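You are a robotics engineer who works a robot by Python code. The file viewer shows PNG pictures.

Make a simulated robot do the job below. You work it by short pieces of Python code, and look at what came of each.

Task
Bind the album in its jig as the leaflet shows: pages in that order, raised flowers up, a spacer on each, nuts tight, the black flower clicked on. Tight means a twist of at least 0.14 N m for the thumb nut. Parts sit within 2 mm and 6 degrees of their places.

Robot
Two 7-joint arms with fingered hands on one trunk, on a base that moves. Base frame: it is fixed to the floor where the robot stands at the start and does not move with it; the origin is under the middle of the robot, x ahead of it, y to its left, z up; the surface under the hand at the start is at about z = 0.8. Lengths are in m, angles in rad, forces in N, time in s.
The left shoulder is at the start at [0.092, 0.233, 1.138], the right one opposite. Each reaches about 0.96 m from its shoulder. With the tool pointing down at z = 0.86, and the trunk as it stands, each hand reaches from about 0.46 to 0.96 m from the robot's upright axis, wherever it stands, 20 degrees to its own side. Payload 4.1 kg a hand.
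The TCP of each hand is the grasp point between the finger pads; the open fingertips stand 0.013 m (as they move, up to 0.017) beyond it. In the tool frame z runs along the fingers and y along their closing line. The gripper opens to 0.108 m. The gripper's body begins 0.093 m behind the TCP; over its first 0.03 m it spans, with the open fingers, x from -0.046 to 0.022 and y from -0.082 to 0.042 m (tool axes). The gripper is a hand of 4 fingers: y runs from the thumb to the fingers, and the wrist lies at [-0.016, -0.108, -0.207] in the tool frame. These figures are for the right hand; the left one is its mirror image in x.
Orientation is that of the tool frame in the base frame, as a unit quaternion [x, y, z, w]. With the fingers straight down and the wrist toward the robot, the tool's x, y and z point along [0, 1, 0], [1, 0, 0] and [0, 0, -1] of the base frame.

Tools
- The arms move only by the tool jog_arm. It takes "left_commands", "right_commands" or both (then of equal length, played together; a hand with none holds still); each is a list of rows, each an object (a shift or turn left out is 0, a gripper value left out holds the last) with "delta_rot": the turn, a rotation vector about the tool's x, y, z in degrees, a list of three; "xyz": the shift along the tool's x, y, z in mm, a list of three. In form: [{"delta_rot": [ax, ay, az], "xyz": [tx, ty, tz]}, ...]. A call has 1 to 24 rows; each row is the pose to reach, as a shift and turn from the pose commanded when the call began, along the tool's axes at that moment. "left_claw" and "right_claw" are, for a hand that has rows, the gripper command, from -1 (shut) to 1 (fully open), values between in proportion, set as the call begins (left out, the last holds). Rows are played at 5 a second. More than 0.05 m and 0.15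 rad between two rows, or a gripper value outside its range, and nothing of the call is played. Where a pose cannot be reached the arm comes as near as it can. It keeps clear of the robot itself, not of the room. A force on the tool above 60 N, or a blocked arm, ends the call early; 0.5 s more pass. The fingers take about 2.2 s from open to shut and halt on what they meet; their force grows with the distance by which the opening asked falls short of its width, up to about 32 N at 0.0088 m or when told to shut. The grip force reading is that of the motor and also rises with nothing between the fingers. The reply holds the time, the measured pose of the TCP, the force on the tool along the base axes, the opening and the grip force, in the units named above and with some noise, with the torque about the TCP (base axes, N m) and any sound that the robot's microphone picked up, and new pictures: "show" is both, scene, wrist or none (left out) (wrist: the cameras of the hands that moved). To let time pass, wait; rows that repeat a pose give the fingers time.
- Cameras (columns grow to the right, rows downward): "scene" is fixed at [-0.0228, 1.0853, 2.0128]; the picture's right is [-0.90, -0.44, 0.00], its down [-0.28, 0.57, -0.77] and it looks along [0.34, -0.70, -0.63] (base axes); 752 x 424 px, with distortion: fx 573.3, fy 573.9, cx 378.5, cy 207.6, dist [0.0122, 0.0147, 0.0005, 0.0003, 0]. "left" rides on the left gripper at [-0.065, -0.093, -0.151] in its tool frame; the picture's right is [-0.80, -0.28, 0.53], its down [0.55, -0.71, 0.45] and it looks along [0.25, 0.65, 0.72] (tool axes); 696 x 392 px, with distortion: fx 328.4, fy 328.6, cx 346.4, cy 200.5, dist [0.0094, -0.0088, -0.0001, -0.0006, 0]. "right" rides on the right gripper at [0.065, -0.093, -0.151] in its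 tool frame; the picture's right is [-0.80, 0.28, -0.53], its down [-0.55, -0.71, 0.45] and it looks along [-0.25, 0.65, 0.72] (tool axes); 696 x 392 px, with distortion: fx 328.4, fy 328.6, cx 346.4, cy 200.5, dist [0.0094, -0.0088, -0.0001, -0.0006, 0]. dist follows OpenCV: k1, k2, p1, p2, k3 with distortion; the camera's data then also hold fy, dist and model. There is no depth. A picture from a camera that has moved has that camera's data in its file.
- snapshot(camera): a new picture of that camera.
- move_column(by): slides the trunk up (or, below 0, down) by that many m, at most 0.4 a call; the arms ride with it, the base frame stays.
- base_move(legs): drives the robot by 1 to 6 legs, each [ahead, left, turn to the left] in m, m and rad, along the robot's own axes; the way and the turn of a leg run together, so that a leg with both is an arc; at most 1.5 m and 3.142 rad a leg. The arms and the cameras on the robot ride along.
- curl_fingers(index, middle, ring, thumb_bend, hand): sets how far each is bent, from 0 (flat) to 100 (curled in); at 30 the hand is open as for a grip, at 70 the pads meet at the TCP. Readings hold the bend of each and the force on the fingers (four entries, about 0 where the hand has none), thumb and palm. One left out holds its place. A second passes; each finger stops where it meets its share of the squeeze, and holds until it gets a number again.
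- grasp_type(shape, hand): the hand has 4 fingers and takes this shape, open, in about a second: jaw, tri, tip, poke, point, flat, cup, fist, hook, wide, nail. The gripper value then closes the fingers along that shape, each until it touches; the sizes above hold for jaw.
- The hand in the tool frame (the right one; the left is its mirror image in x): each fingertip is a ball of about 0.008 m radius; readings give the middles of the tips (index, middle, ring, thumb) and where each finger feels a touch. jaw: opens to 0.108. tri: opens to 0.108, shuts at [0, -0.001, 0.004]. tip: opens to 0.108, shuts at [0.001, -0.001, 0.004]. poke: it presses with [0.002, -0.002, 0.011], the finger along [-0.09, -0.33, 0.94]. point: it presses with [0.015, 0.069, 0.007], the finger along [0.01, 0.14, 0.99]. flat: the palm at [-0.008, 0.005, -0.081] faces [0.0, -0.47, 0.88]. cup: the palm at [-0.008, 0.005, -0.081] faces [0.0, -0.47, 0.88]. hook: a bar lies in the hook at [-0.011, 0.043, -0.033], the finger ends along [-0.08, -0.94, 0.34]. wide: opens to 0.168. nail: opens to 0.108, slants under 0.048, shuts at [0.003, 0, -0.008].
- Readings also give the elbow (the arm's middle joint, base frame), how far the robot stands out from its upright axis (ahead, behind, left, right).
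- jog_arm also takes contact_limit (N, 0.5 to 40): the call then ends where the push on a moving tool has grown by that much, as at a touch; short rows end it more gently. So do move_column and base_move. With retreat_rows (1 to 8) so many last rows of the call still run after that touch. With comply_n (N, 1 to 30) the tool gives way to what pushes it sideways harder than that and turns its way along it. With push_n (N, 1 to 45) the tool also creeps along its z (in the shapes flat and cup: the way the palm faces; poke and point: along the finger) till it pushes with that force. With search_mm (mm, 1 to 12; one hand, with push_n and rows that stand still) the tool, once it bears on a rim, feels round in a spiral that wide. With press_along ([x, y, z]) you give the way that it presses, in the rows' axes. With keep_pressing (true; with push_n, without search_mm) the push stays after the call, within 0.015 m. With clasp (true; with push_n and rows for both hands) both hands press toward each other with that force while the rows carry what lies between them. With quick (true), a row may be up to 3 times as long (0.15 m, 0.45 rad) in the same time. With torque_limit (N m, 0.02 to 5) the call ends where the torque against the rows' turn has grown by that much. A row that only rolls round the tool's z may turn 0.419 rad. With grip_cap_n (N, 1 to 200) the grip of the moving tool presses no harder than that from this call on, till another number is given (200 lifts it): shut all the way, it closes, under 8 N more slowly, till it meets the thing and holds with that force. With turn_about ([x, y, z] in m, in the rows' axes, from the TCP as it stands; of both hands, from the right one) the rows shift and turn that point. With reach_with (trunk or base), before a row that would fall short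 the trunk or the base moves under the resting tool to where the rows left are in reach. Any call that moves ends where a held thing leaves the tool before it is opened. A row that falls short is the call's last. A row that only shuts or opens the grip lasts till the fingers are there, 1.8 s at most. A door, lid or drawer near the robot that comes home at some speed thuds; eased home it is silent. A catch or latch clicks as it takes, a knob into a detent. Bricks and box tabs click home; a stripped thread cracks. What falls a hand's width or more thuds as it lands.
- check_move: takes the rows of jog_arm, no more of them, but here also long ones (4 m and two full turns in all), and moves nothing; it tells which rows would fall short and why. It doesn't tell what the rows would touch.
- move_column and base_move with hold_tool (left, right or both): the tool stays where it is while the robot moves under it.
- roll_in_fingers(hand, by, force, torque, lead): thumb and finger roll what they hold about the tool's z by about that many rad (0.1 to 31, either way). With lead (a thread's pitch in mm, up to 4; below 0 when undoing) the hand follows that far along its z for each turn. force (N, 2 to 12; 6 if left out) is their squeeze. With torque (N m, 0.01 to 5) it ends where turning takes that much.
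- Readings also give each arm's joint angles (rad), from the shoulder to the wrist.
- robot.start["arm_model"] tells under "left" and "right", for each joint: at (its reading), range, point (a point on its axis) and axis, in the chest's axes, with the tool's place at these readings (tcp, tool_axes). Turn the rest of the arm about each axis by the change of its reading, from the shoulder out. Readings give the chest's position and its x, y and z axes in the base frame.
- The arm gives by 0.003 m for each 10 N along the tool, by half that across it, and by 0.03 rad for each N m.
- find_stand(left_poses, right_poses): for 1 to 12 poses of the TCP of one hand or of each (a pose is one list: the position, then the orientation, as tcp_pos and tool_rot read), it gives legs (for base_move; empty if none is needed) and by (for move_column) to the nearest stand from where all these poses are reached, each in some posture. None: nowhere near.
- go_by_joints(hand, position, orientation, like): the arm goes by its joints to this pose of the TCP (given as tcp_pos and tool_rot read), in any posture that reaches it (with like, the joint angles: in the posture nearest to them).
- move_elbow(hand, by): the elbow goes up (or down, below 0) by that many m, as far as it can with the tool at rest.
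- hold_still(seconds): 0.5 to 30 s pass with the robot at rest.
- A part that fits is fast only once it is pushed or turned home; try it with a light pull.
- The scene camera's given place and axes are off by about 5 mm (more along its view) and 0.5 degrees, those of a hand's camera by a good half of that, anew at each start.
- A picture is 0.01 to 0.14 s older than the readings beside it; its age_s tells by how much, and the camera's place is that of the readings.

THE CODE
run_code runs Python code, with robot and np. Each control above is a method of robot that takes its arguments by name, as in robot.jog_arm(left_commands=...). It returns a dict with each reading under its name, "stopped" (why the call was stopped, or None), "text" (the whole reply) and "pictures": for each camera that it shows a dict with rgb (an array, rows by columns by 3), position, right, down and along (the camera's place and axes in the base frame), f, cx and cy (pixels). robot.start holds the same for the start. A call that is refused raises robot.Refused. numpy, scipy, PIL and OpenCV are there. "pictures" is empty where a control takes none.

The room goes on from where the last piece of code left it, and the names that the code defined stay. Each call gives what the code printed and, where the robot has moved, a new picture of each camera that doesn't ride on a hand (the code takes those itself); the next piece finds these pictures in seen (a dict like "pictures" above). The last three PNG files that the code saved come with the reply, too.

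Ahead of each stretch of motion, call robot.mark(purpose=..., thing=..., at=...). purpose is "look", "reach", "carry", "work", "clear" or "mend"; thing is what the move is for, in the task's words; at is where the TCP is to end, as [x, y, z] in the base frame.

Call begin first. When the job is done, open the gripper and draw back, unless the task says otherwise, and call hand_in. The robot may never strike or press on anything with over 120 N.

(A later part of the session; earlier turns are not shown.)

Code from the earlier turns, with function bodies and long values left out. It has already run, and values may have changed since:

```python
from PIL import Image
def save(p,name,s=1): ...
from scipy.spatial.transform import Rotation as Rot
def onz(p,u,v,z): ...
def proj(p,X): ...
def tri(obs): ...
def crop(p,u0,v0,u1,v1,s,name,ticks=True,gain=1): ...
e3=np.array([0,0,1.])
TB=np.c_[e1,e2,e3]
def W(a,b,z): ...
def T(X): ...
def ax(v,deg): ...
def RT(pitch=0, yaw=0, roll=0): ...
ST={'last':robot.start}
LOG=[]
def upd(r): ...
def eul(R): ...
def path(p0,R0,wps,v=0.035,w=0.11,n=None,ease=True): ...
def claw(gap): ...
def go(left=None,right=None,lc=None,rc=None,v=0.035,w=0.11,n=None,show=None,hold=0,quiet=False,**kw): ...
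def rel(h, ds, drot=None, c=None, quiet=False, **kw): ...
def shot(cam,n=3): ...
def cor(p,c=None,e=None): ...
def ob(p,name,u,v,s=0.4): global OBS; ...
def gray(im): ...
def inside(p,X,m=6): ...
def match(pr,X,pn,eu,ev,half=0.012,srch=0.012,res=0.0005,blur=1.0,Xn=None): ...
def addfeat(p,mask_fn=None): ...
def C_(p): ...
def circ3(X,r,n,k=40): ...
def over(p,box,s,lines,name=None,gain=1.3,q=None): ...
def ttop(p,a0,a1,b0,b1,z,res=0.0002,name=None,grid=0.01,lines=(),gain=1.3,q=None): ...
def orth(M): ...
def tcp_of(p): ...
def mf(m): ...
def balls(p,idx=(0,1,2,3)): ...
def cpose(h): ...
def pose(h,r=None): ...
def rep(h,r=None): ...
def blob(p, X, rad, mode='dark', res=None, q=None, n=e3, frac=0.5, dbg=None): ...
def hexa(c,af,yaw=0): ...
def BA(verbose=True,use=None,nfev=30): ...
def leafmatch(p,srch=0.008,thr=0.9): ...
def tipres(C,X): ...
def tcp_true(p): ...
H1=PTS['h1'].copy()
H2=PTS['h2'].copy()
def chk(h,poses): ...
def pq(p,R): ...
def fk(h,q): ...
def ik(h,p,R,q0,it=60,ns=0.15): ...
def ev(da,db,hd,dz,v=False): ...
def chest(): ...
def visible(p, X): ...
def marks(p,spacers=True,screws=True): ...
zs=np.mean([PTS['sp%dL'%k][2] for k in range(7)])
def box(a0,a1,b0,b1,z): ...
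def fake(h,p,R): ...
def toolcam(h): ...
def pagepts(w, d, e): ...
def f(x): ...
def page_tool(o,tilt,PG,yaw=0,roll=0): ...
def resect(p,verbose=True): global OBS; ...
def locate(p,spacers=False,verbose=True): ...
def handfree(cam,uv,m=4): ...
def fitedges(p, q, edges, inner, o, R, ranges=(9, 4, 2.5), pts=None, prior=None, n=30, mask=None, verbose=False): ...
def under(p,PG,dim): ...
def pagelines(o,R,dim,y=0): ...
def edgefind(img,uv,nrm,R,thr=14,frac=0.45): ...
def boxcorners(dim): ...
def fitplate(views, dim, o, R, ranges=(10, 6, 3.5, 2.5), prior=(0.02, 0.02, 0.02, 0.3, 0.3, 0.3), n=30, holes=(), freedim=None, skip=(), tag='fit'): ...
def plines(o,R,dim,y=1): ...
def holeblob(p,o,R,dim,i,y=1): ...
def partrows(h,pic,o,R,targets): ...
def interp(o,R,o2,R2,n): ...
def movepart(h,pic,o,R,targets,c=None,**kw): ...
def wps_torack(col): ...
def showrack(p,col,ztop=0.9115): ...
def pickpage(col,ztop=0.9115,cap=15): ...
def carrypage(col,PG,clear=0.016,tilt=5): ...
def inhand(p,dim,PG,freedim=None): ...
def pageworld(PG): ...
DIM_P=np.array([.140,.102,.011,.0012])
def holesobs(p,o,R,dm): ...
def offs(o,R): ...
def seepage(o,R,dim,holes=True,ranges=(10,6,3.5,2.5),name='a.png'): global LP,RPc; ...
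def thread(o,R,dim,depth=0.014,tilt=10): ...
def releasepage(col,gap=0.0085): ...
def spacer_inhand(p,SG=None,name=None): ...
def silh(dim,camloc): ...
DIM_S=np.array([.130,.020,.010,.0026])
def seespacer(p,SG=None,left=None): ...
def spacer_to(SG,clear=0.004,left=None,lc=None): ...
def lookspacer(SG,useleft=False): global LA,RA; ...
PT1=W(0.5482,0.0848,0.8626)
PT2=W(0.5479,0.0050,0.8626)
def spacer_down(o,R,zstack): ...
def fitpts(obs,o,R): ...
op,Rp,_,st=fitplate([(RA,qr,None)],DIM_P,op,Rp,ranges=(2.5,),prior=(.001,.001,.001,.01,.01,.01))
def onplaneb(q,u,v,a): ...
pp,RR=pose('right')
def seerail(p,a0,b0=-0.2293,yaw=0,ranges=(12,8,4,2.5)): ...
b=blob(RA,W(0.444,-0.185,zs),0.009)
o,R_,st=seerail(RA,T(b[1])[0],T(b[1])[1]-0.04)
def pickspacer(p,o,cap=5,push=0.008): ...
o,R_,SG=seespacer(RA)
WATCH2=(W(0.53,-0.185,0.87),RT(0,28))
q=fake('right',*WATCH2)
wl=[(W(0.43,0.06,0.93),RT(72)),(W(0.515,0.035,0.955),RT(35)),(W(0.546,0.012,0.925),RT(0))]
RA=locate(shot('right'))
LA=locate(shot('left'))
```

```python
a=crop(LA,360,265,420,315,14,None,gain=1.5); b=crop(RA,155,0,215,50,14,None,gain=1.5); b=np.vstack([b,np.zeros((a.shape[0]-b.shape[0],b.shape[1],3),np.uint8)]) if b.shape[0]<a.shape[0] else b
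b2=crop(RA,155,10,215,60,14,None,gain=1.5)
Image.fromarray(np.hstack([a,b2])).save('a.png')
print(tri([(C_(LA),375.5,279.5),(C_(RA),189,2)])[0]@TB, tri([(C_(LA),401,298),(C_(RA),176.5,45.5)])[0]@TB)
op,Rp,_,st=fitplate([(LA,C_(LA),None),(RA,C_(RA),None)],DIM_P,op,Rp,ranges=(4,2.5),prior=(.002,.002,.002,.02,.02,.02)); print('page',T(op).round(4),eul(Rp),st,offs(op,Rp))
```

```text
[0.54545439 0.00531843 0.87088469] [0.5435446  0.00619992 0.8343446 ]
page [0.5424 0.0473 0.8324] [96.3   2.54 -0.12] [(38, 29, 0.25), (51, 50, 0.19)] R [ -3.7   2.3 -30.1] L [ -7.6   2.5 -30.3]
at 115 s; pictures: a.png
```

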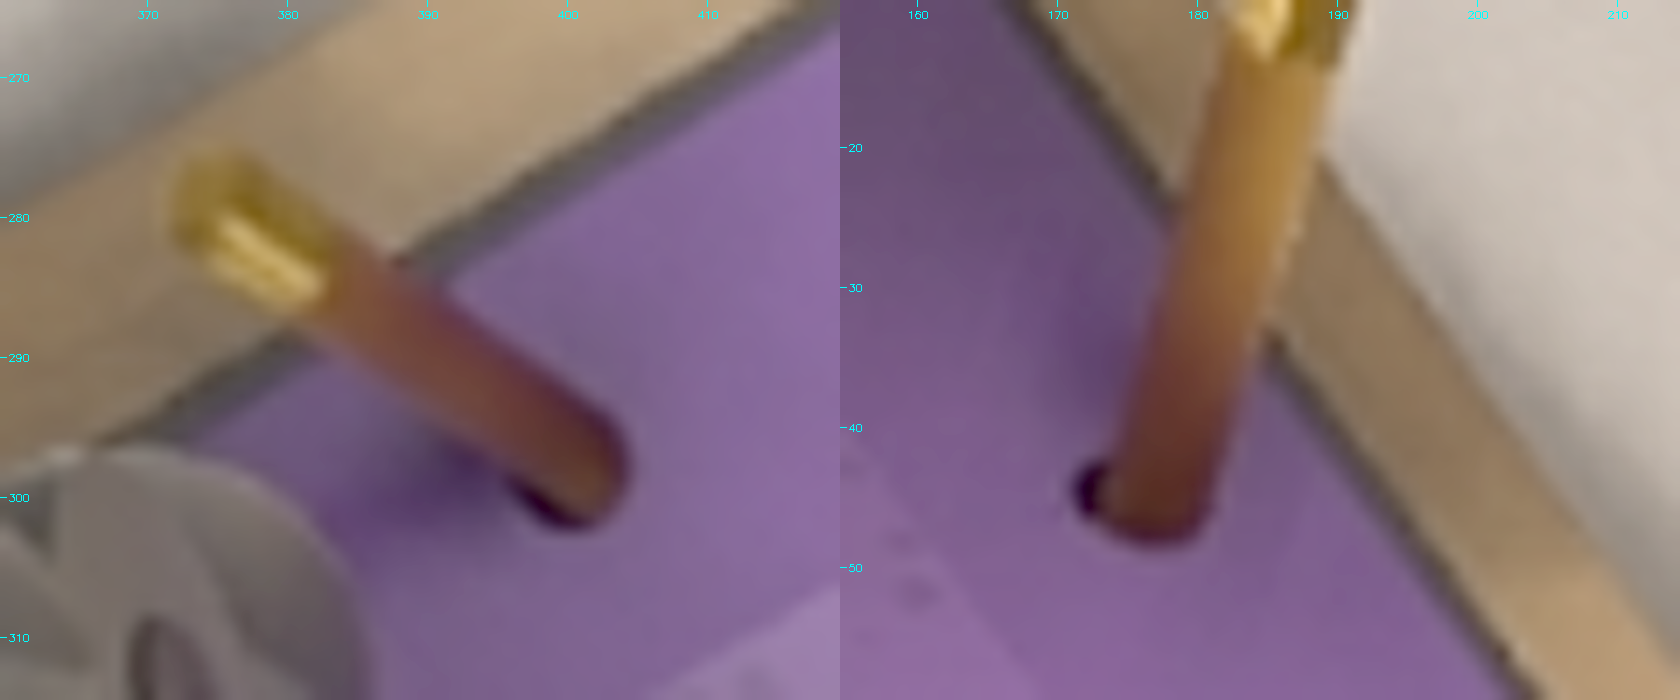

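```python
tp=T(tcp_true(LA)[0]); d=np.array([0.5472,0.0070,0.8608])-tp; print(d)
r=rel('left',[d*0.4,d*0.8,d,d])
LA=locate(shot('left')); print(T(tcp_true(LA)[0]))
r=rel('left',[(0,0,0)]*7,c=-1,grip_cap_n=10); print(r['left_fingertips'])
LB=locate(shot('left')); RA=locate(shot('right'))
a=crop(LA,320,230,420,330,6,None,gain=1.5); b=crop(LB,320,230,420,330,6,None,gain=1.5); c=crop(RA,130,0,230,100,6,None,gain=1.5); Image.fromarray(np.hstack([a,b,c])).save('a.png')
```

```text
[-1.55734836e-04 -9.91771288e-05 -3.19608379e-02]
left t 116.2 T [0.5483 0.0075 0.8592] pyr [ 0.08 -0.06  0.06] F [0.4 0.1 0.8] M [-0.05 -0.04  0.  ] gap 0.0295 ff [0.0, 0.0, 0.0, 0.0, 0.0, 0.1] stop None
  extra {'right_touch': [[0.0092, 0.0086, 0.004], [-0.0103, 0.0085, 0.0041], None, [0.0003, -0.0116, 0.003]]}
resect left 20 rms 0.12 [-0.3 -0.3  0.2] [0.03 0.03 0.07]
[0.5479603  0.00729703 0.85941935]
left t 119.1 T [0.5483 0.0076 0.8591] pyr [ 0.08 -0.07  0.07] F [-0.1 -0.  -0.1] M [0.   0.   0.01] gap 0.0042 ff [3.8, 0.1, 0.0, 0.0, 3.8, 0.0] stop None
  extra {'left_touch': [[-0.0017, 0.0042, 0.0035], None, None, [-0.0016, -0.001, 0.0048]], 'right_touch': [[0.0101, 0.0085, 0.0054], [-0.0099, 0.0093, 0.0054], None, [-0.0004, -0.0115, 0.0043]]}
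[[-0.0013, 0.0099, 0.0033], [0.0089, -0.0037, -0.0608], [0.0271, -0.0064, -0.0692], [-0.0012, -0.0076, 0.0027]]
resect left 20 rms 0.16 [-0.3 -0.4  0.3] [0.02 0.03 0.09]
resect right 20 rms 0.14 [ 1.9 -0.5  1.3] [-0.05 -0.02 -0.02]
at 119 s; pictures: scene, a.png
```

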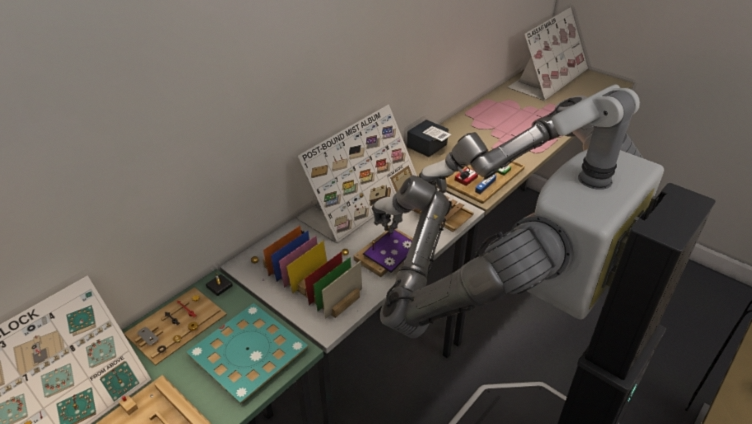

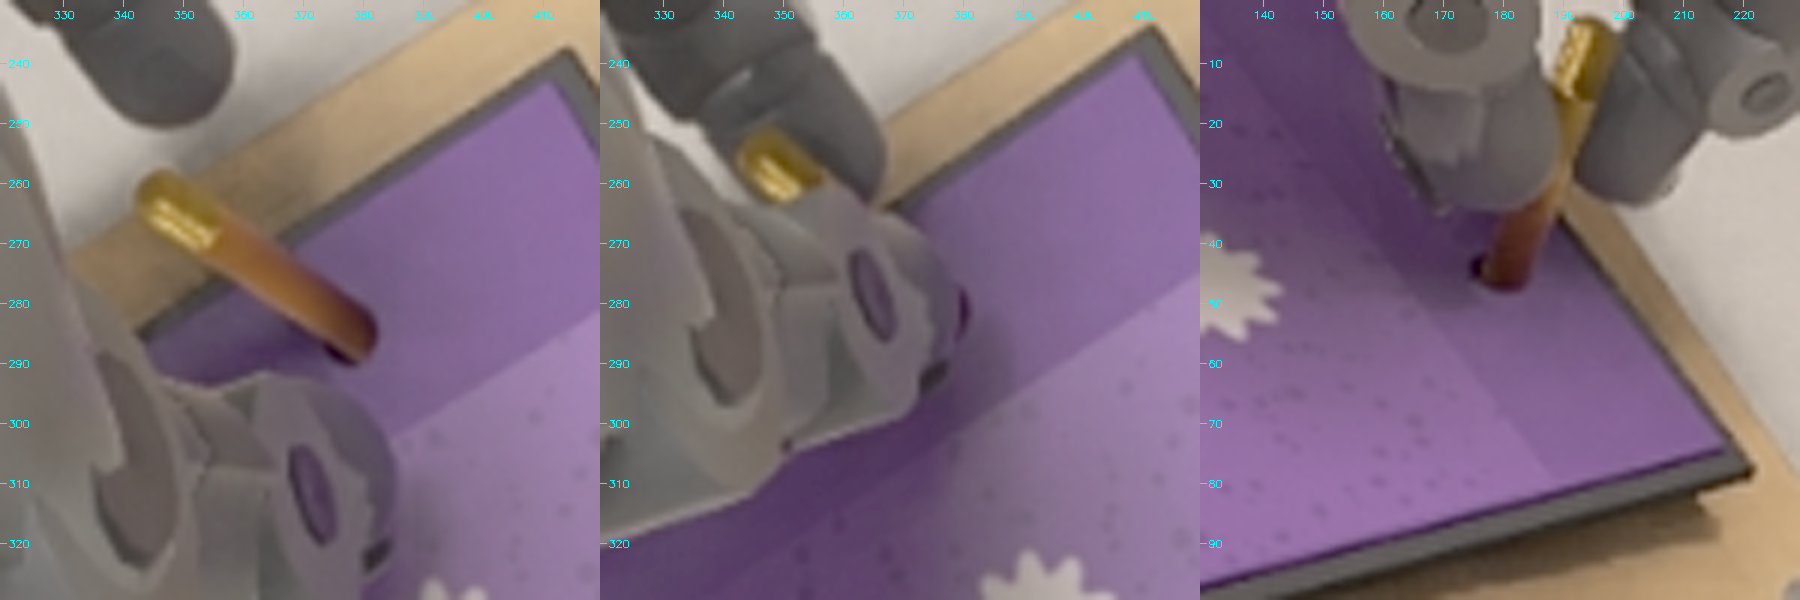

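```python
top_,e=tri([(C_(LB),347,254),(C_(RA),195.5,4)]); base_=onz(C_(RA),180.5,44.8,0.8340); print(T(top_).round(4),e,T(base_).round(4))
u=(top_-base_)/np.linalg.norm(top_-base_); foot=top_-u*0.050; print('axis',T(u).round(3),'foot',T(foot).round(4),'pocket',T(H2).round(4))
def upright(u):
    v=np.cross(u,e3); return Rot.from_rotvec(v/np.linalg.norm(v)*np.arcsin(np.linalg.norm(v))).as_matrix()
Rpost=np.eye(3); D=upright(u)
tg=interp(foot,Rpost,H2+e3*0.001,D,5)
r=movepart('left',LB,foot,Rpost,tg,grip_cap_n=12)
LB=locate(shot('left')); RA=locate(shot('right'))
b=over(LB,(320,230,420,330),8,[np.array([H2,H2+e3*0.05])]); c=over(RA,(130,0,230,100),8,[np.array([H2,H2+e3*0.05])]); Image.fromarray(np.hstack([b,c])).save('a.png')
```

```text
[0.5486 0.0029 0.8718] [array([-0. , -0.2]), array([-0.1,  0. ])] [0.5476 0.0072 0.834 ]
axis [ 0.028 -0.112  0.993] foot [0.5472 0.0085 0.8221] pocket [0.5478 0.0053 0.8204]
left t 120.6 T [0.5469 0.0069 0.8591] pyr [ 1.64 -0.13 -6.55] F [ 0.2  0.3 -0.8] M [-0.01  0.02 -0.01] gap 0.0033 ff [4.4, 0.1, 0.1, 0.0, 4.3, 0.0] stop None
  extra {'left_touch': [[-0.0021, 0.0034, 0.004], None, None, [-0.0017, -0.0013, 0.0041]], 'right_touch': [[0.0099, 0.0094, 0.0051], [-0.0099, 0.0082, 0.0052], None, [0.0002, -0.0108, 0.0044]]}
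resect left 21 rms 0.1 [0.2 1.2 0.6] [ 0.    0.03 -0.02]
resect right 20 rms 0.15 [ 2.  -0.4  1.4] [-0.04 -0.03 -0.02]
at 121 s; pictures: scene, a.png
```

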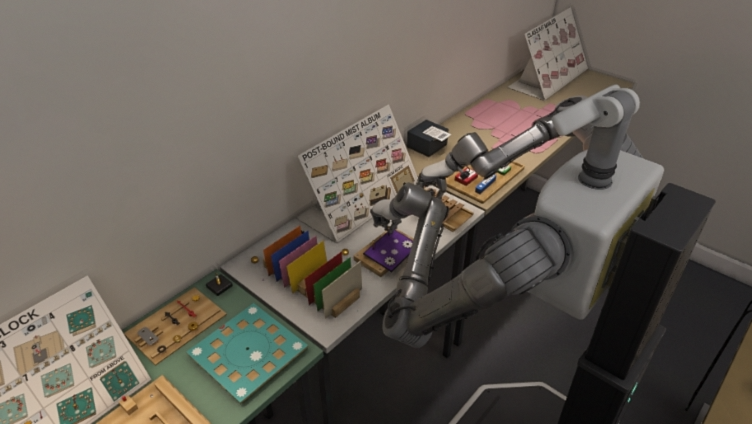

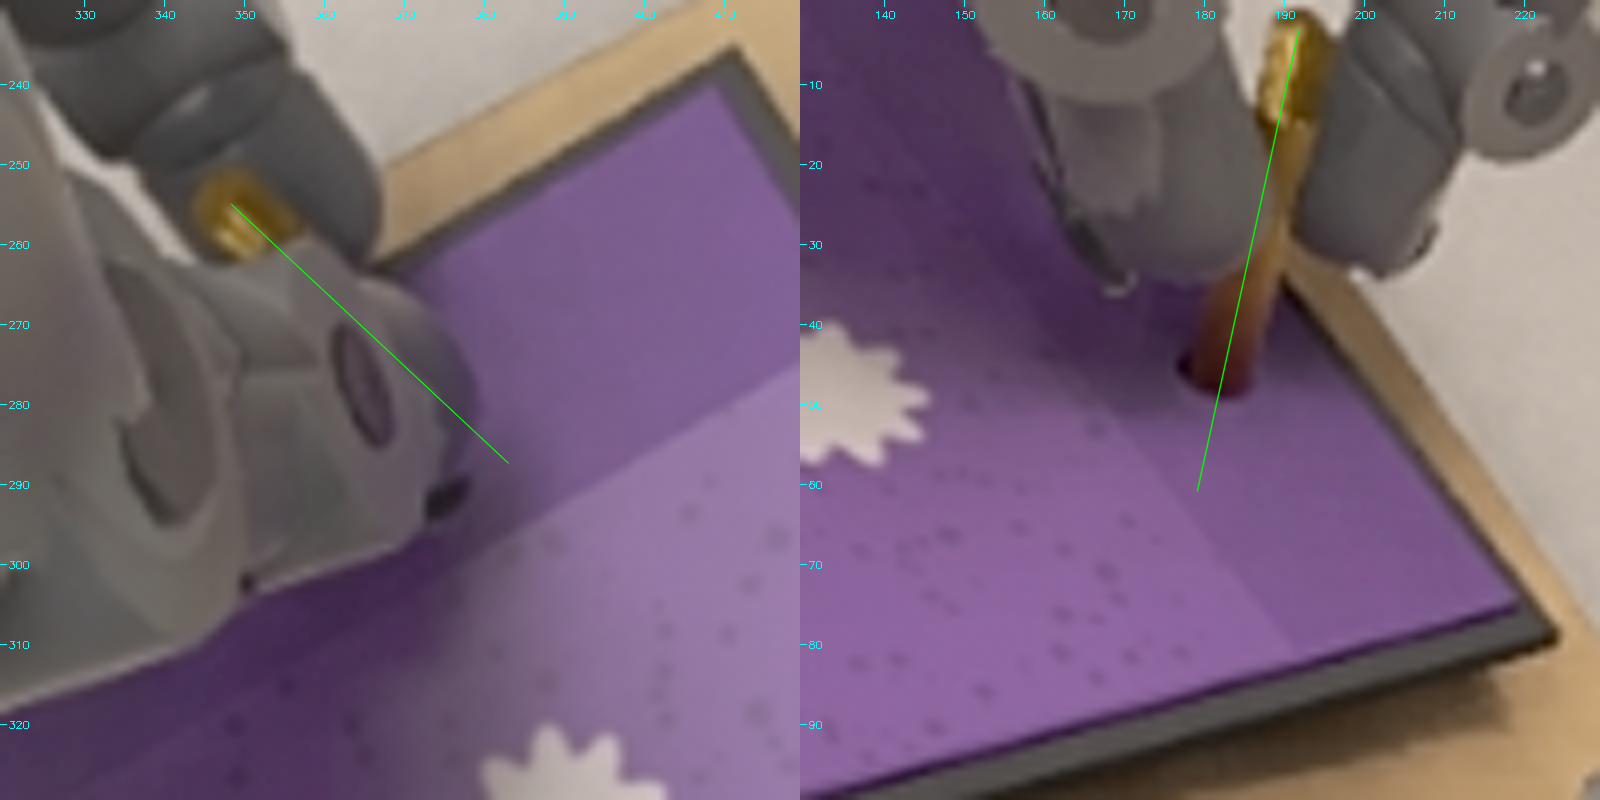

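```python
def seepost(H,boxR=(130,0,230,100)):
    global LB,RA
    LB=locate(shot('left'),verbose=False); RA=locate(shot('right'),verbose=False); print('tcp',T(tcp_true(LB)[0]).round(4))
    ln=[np.array([H,H+e3*0.05]),(circ3(H+e3*0.042,.0015,e3),(255,0,0))]
    b=over(LB,(320,230,420,330),8,ln); c=over(RA,boxR,8,ln); Image.fromarray(np.hstack([b,c])).save('a.png')
r=rel('left',[(0,0,-z) for z in (0.002,0.004,0.006,0.008,0.010,0.011)],contact_limit=2); seepost(H2)
```

```text
left t 122.6 T [0.5476 0.007  0.8511] pyr [ 1.85 -0.09 -6.53] F [0.2 0.4 0.5] M [-0.   -0.03 -0.01] gap 0.0041 ff [6.1, 0.1, 0.0, 0.0, 6.3, 0.1] stop stopped in row 6 (left hand): the force on the tool changed by as much as was asked; the commanded pose now lies on the row's line, as far along as the tool got
  extra {'left_touch': [[-0.0021, 0.0043, 0.005], None, None, [-0.0013, -0.0007, 0.0032]], 'right_touch': [[0.0102, 0.0092, 0.0046], [-0.01, 0.0096, 0.0046], None, [0.0004, -0.0111, 0.0035]], 'stopped in row 6 (left hand)': "the force on the tool changed by as much as was asked; the commanded pose now lies on the row's line, as far along as the tool got"}
tcp [0.5477 0.0074 0.851 ]
at 123 s; pictures: scene, a.png
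```

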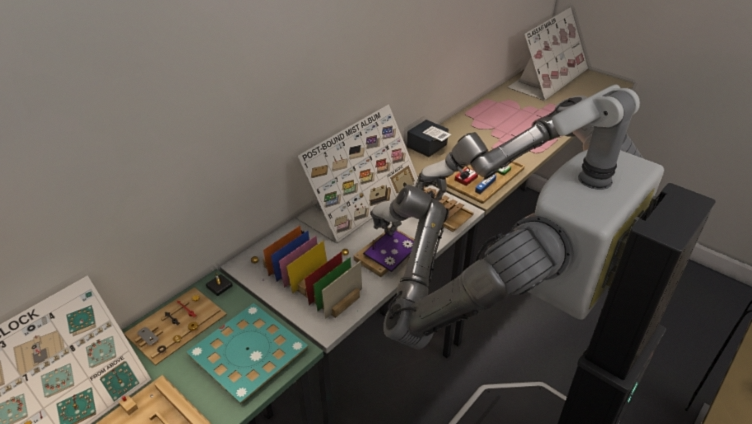

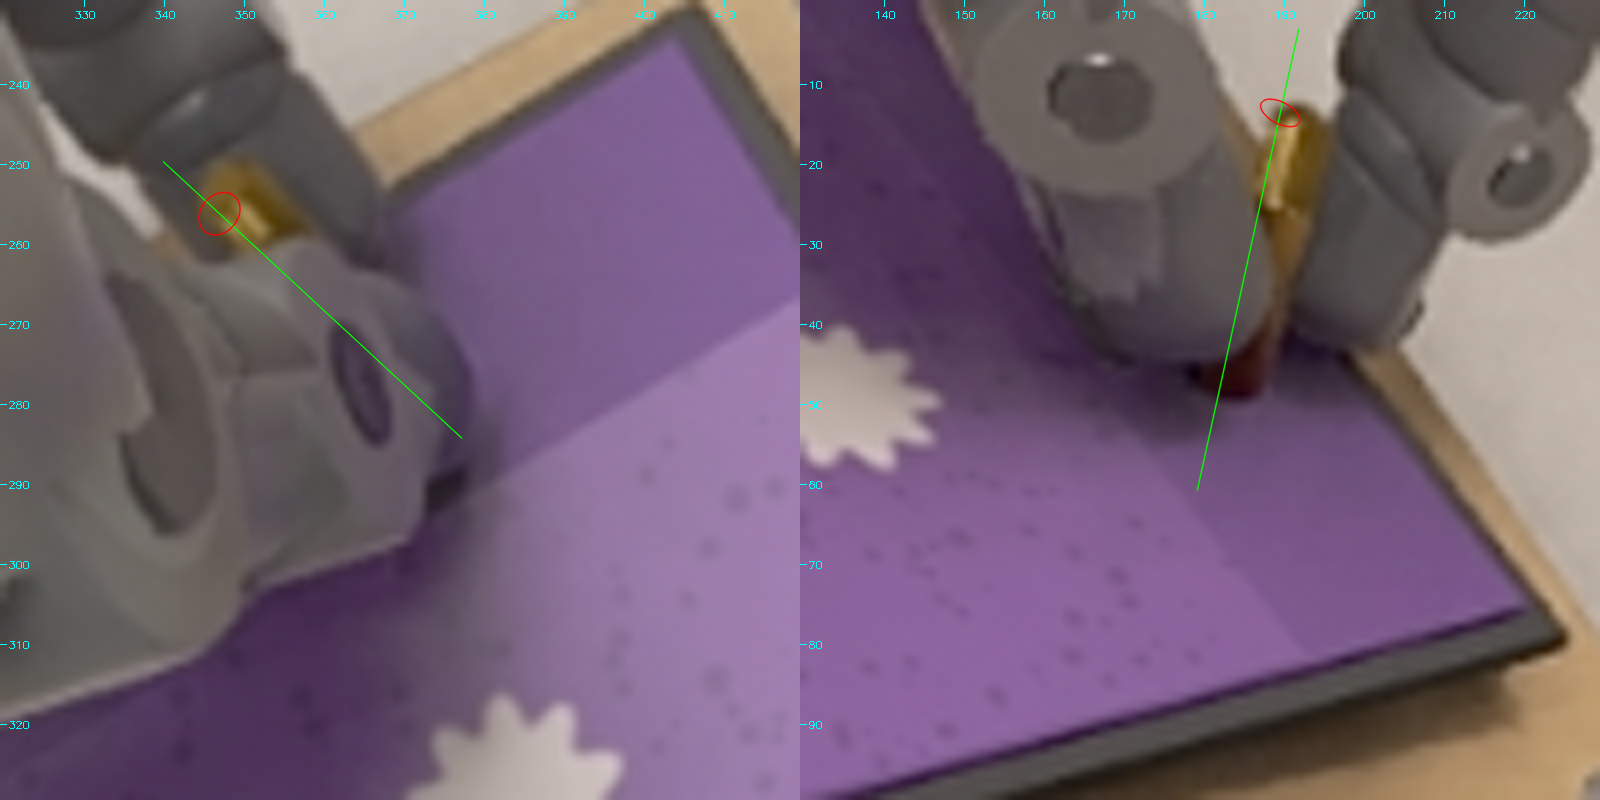

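```python
r=rel('left',[(0,0,0),(0,0,0),(0,0,0.002)],c=claw(0.026))
r=go(left=[(W(0.5476,0.010,0.885),RT(1,0,-4)),(W(0.545,0.05,0.897),RT(0)),(W(0.542,0.0875,0.89),RT(0))],v=0.025)
LA=locate(shot('left')); RA=locate(shot('right'))
a=crop(LA,330,200,560,350,5,None,gain=1.5); b=crop(RA,100,0,230,150,5,None,gain=1.5); Image.fromarray(np.hstack([a,b])).save('a.png')
```

```text
left t 124.7 T [0.5481 0.0072 0.8539] pyr [ 1.72 -0.18 -6.53] F [ 0.2 -0.1 -0.2] M [-0.03  0.03  0.01] gap 0.027 ff [0.0, 0.0, 0.0, 0.0, 0.1, 0.0] stop None
  extra {'right_touch': [[0.0081, 0.0089, 0.0053], [-0.0099, 0.0084, 0.0036], None, [-0.0002, -0.0116, 0.0026]]}
left t 126.4 T [0.5412 0.0894 0.8888] pyr [ 0.09 -0.05  0.19] F [ 0.7 -0.1 -0.2] M [-0.01  0.02  0.02] gap 0.0269 ff [0.1, 0.0, 0.0, 0.0, 0.0, 0.0] stop None
  extra {'right_touch': [[0.0085, 0.0094, 0.0041], [-0.0093, 0.0092, 0.0043], None, [0.0003, -0.0114, 0.0028]]}
resect left 18 rms 0.07 [ 0.2 -0.5 -0.6] [ 0.01 -0.03  0.07]
resect right 20 rms 0.13 [ 2.  -0.5  1.4] [-0.06 -0.01 -0.01]
at 126 s; pictures: scene, a.png
```

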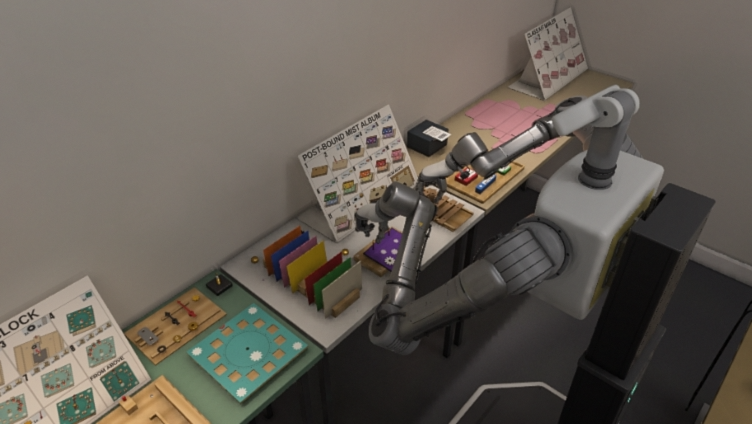

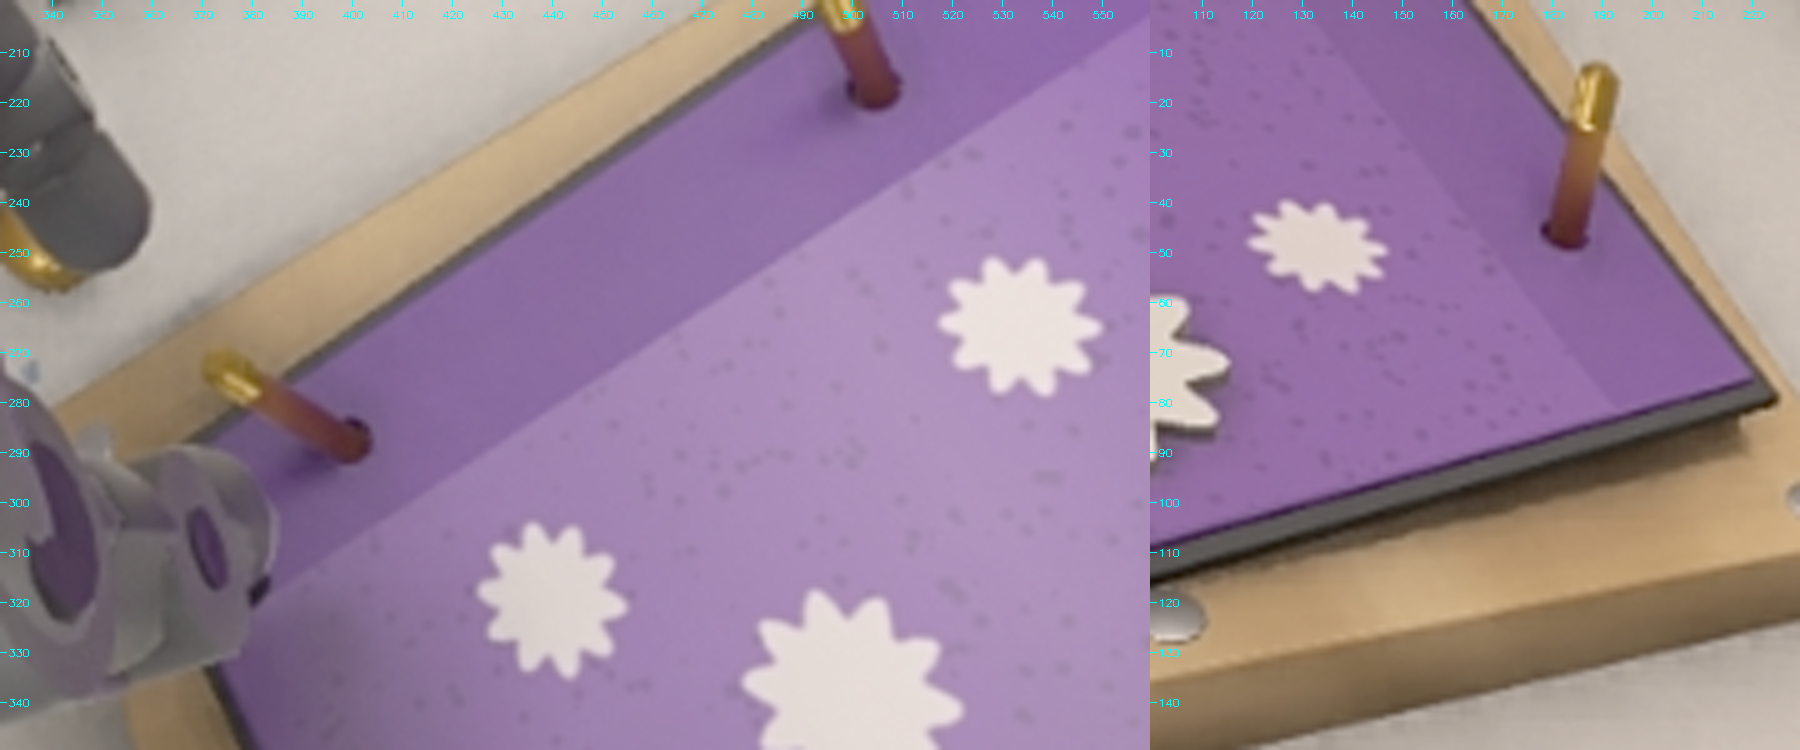

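```python
LA=locate(shot('left')); RA=locate(shot('right')); S=shot('scene')
save(LA,'a.png',2); save(RA,'b.png',2); save(S,'c.png',2)
rep('left'); rep('right')
for l in LOG[-12:]:
    print(l.get('t'), T(l['left_tcp_pos']).round(4), l['left_finger_gap'], l['left_finger forces'], T(l['left_contact_force']).round(1), l.get('stopped'))
```

```text
resect left 18 rms 0.07 [ 0.2 -0.5 -0.6] [ 0.01 -0.03  0.07]
resect right 20 rms 0.13 [ 2.  -0.5  1.4] [-0.06 -0.01 -0.01]
left t 126.4 T [0.5412 0.0894 0.8888] pyr [ 0.09 -0.05  0.19] F [ 0.7 -0.1 -0.2] M [-0.01  0.02  0.02] gap 0.0269 ff [0.1, 0.0, 0.0, 0.0, 0.0, 0.0] stop None
  extra {'right_touch': [[0.0085, 0.0094, 0.0041], [-0.0093, 0.0092, 0.0043], None, [0.0003, -0.0114, 0.0028]]}
right t 126.4 T [ 0.5306 -0.1848  0.8669] pyr [-0.13 28.23 -0.06] F [-0.4 -0.5  0.2] M [ 0.02 -0.01  0.01] gap 0.0155 ff [2.6, 2.4, 0.0, 0.0, 5.0, 0.0] stop None
  extra {'right_touch': [[0.0085, 0.0094, 0.0041], [-0.0093, 0.0092, 0.0043], None, [0.0003, -0.0114, 0.0028]]}
106.2 [0.3925 0.0678 0.8877] 0.0068 [0.0, 0.1, 0.0, 0.1, 0.1, 0.0] [-0.5  0.9  0.1] None
107.6 [0.3925 0.0678 0.8877] 0.0068 [0.1, 0.1, 0.1, 0.0, 0.1, 0.0] [ 0.6  0.4 -0.4] None
109.1 [0.3924 0.0677 0.8878] 0.0068 [0.0, 0.0, 0.0, 0.1, 0.1, 0.1] [-0.2  0.1  0.5] None
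112.5 [0.5457 0.0117 0.9248] 0.0076 [0.0, 0.0, 0.0, 0.0, 0.0, 0.0] [-0.2 -1.1  0.6] None
113.4 [0.5458 0.0113 0.9252] 0.1038 [0.1, 0.0, 0.1, 0.1, 0.0, 0.1] [-0.6 -0.8 -0.3] None
114.9 [0.5468 0.0081 0.8923] 0.0348 [0.0, 0.0, 0.1, 0.0, 0.0, 0.0] [ 0.4 -0.1  0.1] None
116.2 [0.5485 0.0075 0.8586] 0.0295 [0.0, 0.0, 0.0, 0.0, 0.0, 0.1] [0.4 0.1 0.8] None
119.1 [0.5485 0.0075 0.8586] 0.0042 [3.8, 0.1, 0.0, 0.0, 3.8, 0.0] [-0.3  0.7  0.5] None
120.6 [0.5461 0.0095 0.8584] 0.0033 [4.4, 0.1, 0.1, 0.0, 4.3, 0.0] [ 0.2  0.3 -0.8] None
122.6 [0.5476 0.0086 0.8496] 0.0041 [6.1, 0.1, 0.0, 0.0, 6.3, 0.1] [0.2 0.4 0.5] stopped in row 6 (left hand): the force on the tool changed by as much as was asked; the commanded pose now lies on the row's line, as far along as the tool got
124.7 [0.5475 0.0081 0.8519] 0.027 [0.0, 0.0, 0.0, 0.0, 0.1, 0.0] [ 0.2 -0.1 -0.2] None
126.4 [0.5417 0.0892 0.8873] 0.0269 [0.1, 0.0, 0.0, 0.0, 0.0, 0.0] [ 0.7 -0.1 -0.2] None
at 126 s; pictures: a.png, b.png, c.png
```

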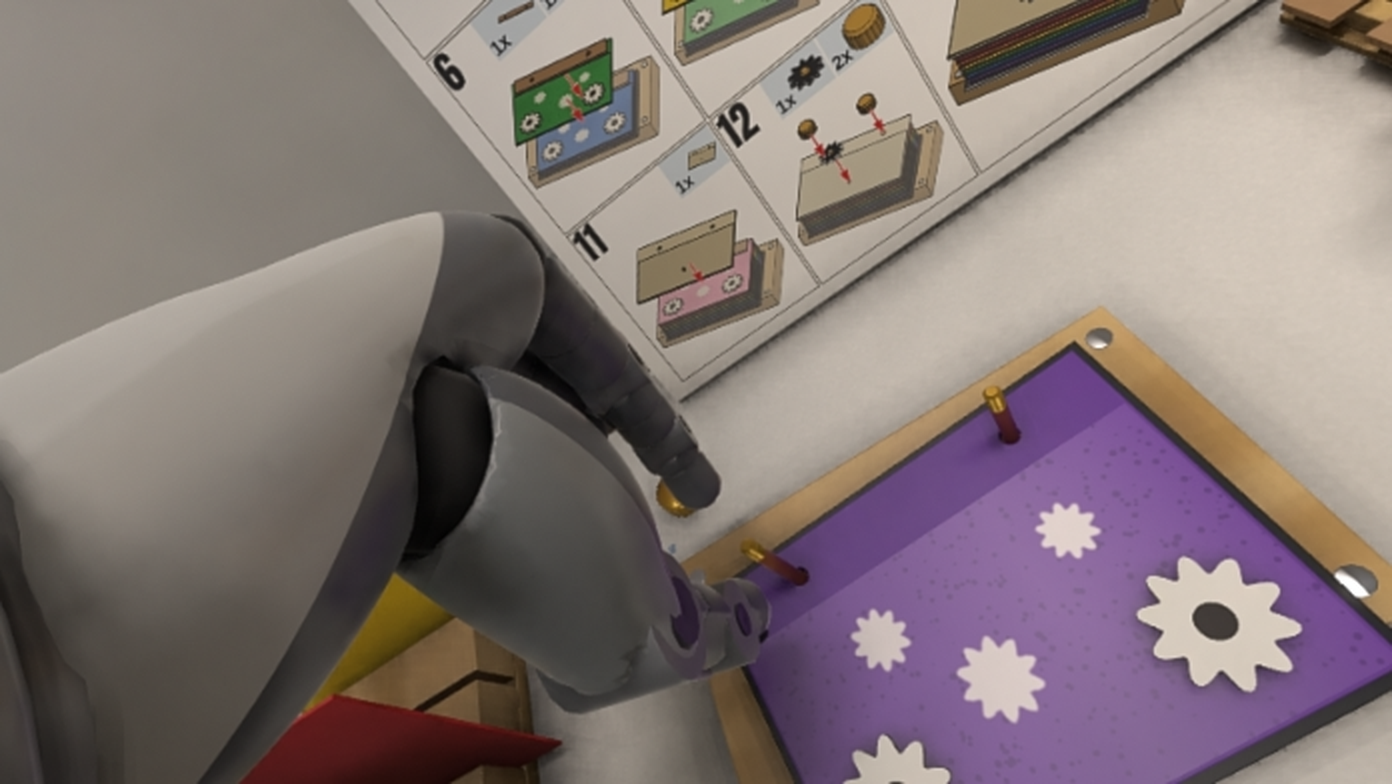

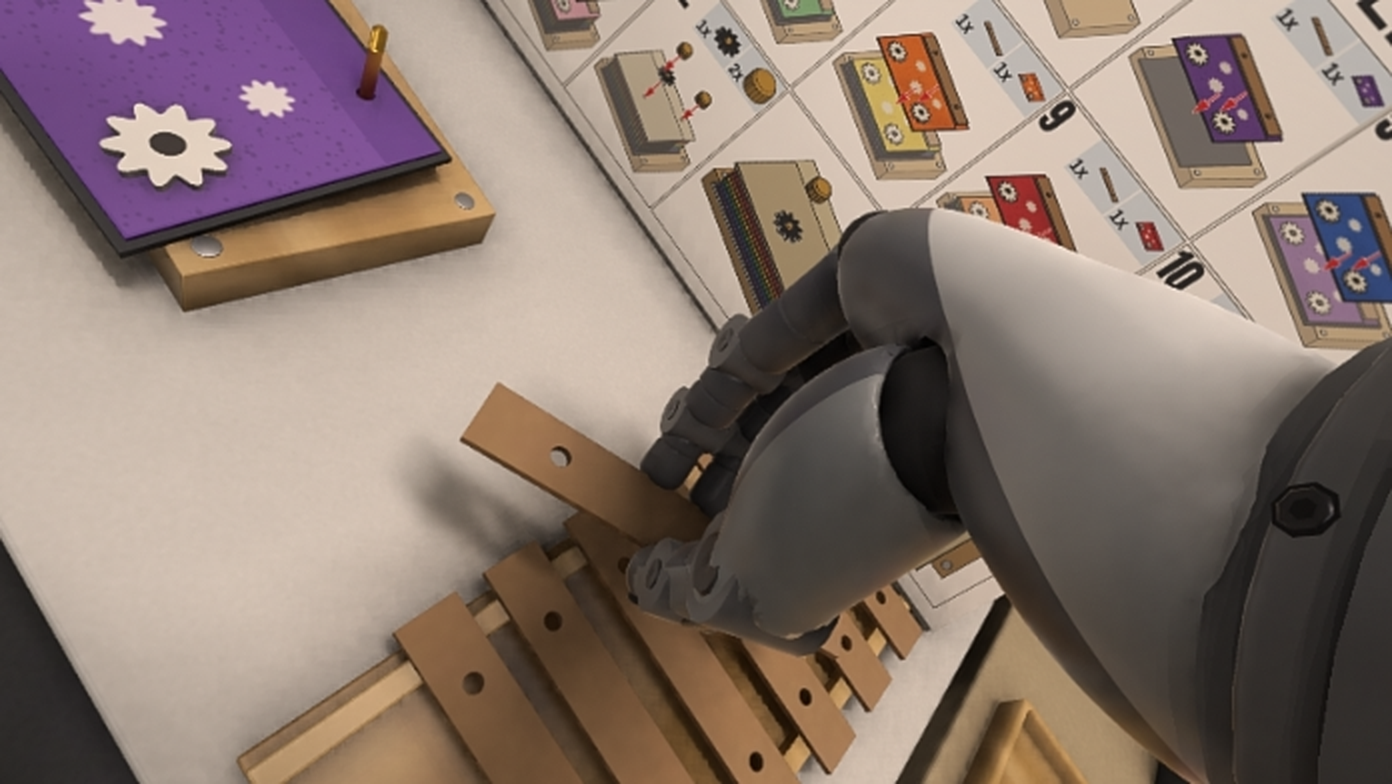

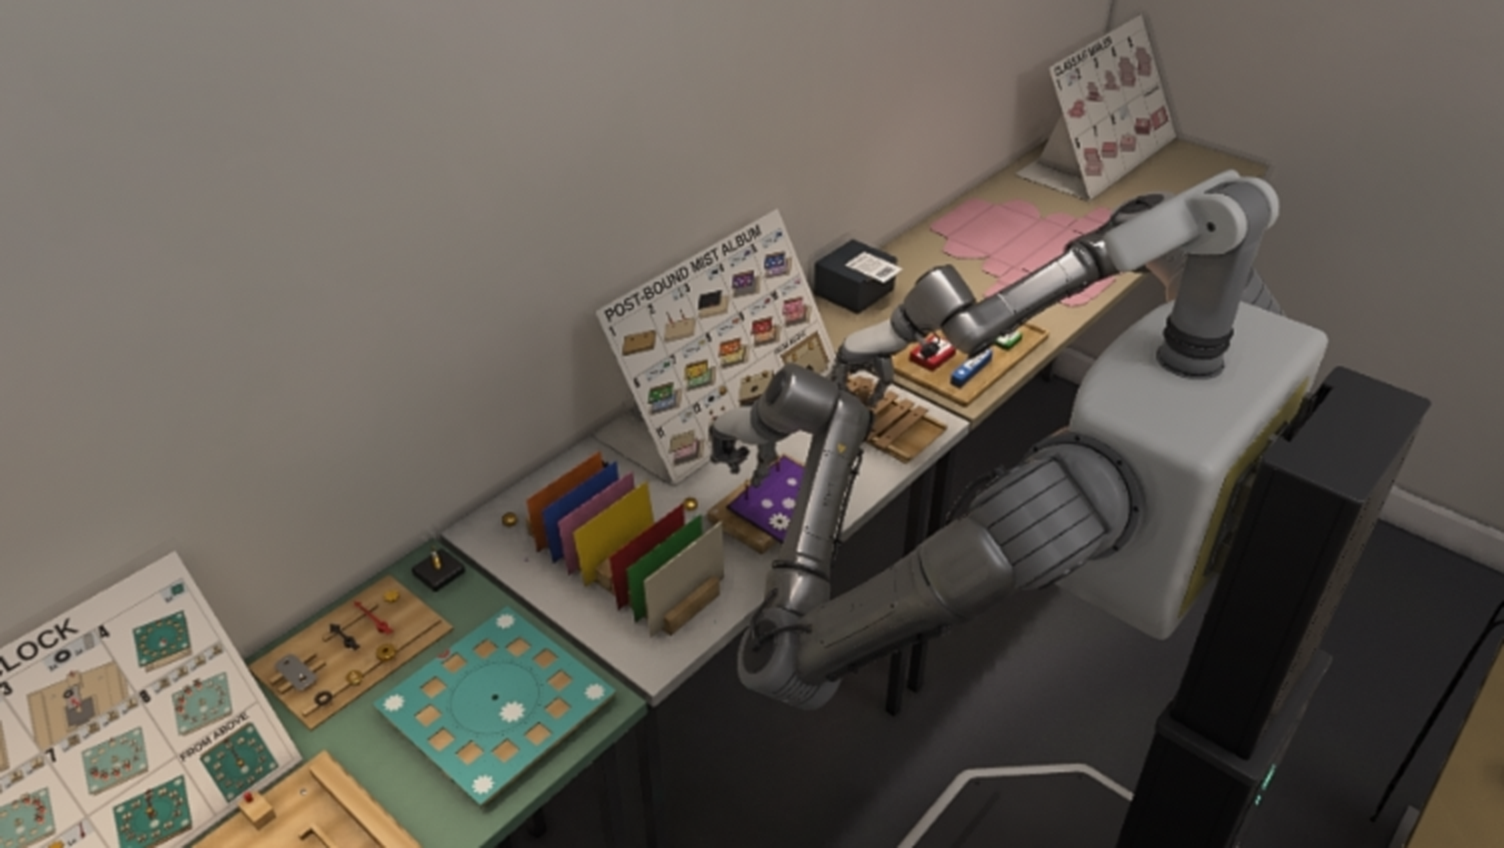

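```python
o0=W(0.545,0.046,0.833); 
o,R_,dm,st=fitplate([(LA,C_(LA),None),(RA,C_(RA),None)],DIM_P,o0,RT(93,0),ranges=(16,10,6,3.5,2.5),prior=(.01,.01,.01,.2,.2,.2))
print(T(o).round(4),eul(R_),st, T(o+R_@np.array([.04,0,0])).round(4), T(o+R_@np.array([-.04,0,0])).round(4))
a=over(LA,(330,140,696,392),3,plines(o,R_,DIM_P)); b=over(RA,(0,0,260,252),3,plines(o,R_,DIM_P))
Image.fromarray(np.hstack([a,b])).save('a.png')
crop(LA,350,250,420,310,12,'b.png',gain=1.4)
```

```text
[0.545  0.0452 0.833 ] [96.46  4.18 -0.73] [(75, 65, 0.24), (57, 42, 0.21)] [0.5421 0.085  0.8325] [0.5479 0.0053 0.8335]
at 126 s; pictures: a.png, b.png
```

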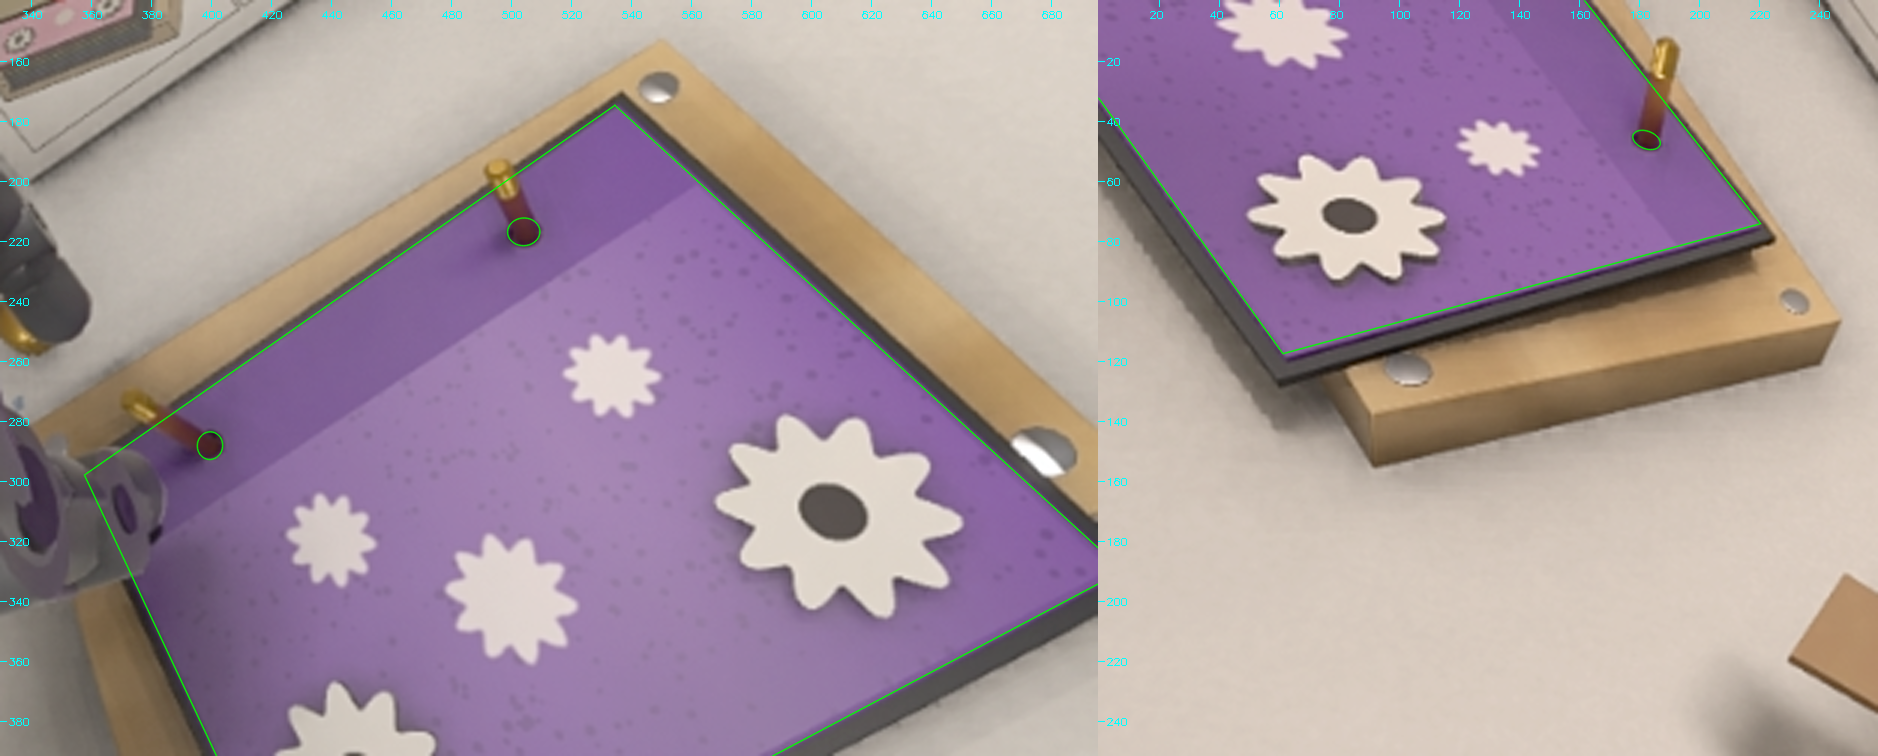

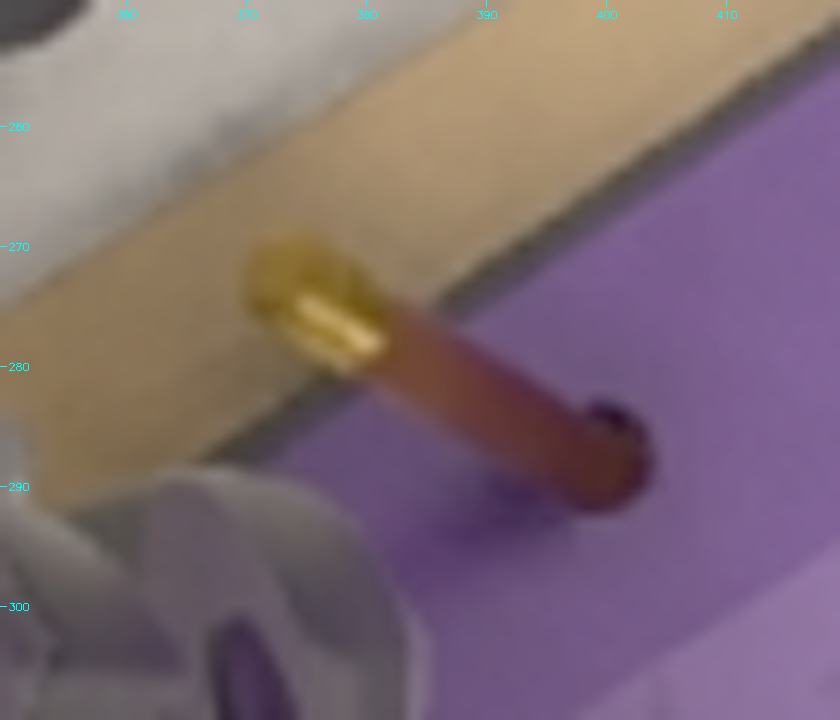

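```python
X,res=tri([(C_(LA),495.3,196.8),(C_(RA),190,14.5)]); print(T(X).round(4),res)
for z in (0.869,0.871,0.873): print(T(onz(C_(LA),374,273.2,z)).round(4))
print(T(onz(C_(LA),399.3,288.3,0.833)).round(4))
print(T(tcp_true(LA)[0]).round(4), LA['rd']['left_fingertips'])
```

```text
[0.5478 0.0051 0.8618] [array([-0.3, -0.6]), array([-0.5,  0.1])]
[0.5416 0.0855 0.869 ]
[0.5405 0.0848 0.871 ]
[0.5394 0.0841 0.873 ]
[0.5422 0.0854 0.833 ]
[0.5413 0.0888 0.888 ] [[-0.0006, 0.0201, 0.0045], [0.0083, -0.0045, -0.0508], [0.0275, -0.0066, -0.0594], [0.001, -0.0208, 0.0028]]
at 126 s; pictures: none, as the robot has not moved
```

```python
tp=T(tcp_true(LA)[0]); tg=np.array([0.5415,0.0860,0.8610]); d=tg-tp
robot.mark(purpose='mend',thing='left post',at=list(W(*tg)))
r=rel('left',[d*[0.6,0.6,0.3],d*[1,1,0.7],d])
r=rel('left',[(0,0,0)]*7,c=-1,grip_cap_n=10); print(r['left_fingertips'])
seepost(H1)
o,R_,dm,st=fitplate([(LB,C_(LB),None),(RA,C_(RA),None)],DIM_P,o,R_,ranges=(10,6,3.5,2.5),prior=(.01,.01,.01,.2,.2,.2))
print(T(o).round(4),eul(R_),st, T(o+R_@np.array([.04,0,0])).round(4), T(o+R_@np.array([-.04,0,0])).round(4))
over(LB,(330,240,410,320),12,[np.array([H1,H1+e3*0.05])]+plines(o,R_,DIM_P),'b.png')
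```

```text
left t 127.5 T [0.5408 0.0843 0.8621] pyr [ 0.   -0.08  0.18] F [ 0.4  0.3 -0.6] M [-0.03  0.03  0.  ] gap 0.0269 ff [0.1, 0.1, 0.0, 0.1, 0.0, 0.1] stop None
  extra {'right_touch': [[0.0087, 0.0088, 0.0038], [-0.0091, 0.0092, 0.0041], None, [0.0005, -0.0101, 0.0043]]}
left t 130.6 T [0.5408 0.0841 0.8624] pyr [ 0.02 -0.08  0.17] F [-0.1 -0.1  0.1] M [ 0.   -0.01  0.01] gap 0.0001 ff [0.1, 0.0, 0.1, 0.1, 0.0, 0.1] stop None
  extra {'right_touch': [[0.0088, 0.0089, 0.0037], [-0.0096, 0.0096, 0.0038], None, [0.0004, -0.0114, 0.0033]]}
[[-0.0022, 0.0027, 0.0033], [0.0098, -0.0026, -0.0625], [0.027, -0.0046, -0.0699], [-0.0008, -0.0077, 0.0023]]
tcp [0.541  0.0849 0.8621]
[0.5425 0.048  0.8366] [99.37  6.19 -1.01] [(58, 41, 0.08), (55, 42, 0.08)] [0.5382 0.0877 0.8359] [0.5469 0.0082 0.8373]
at 131 s; pictures: scene, a.png, b.png
```

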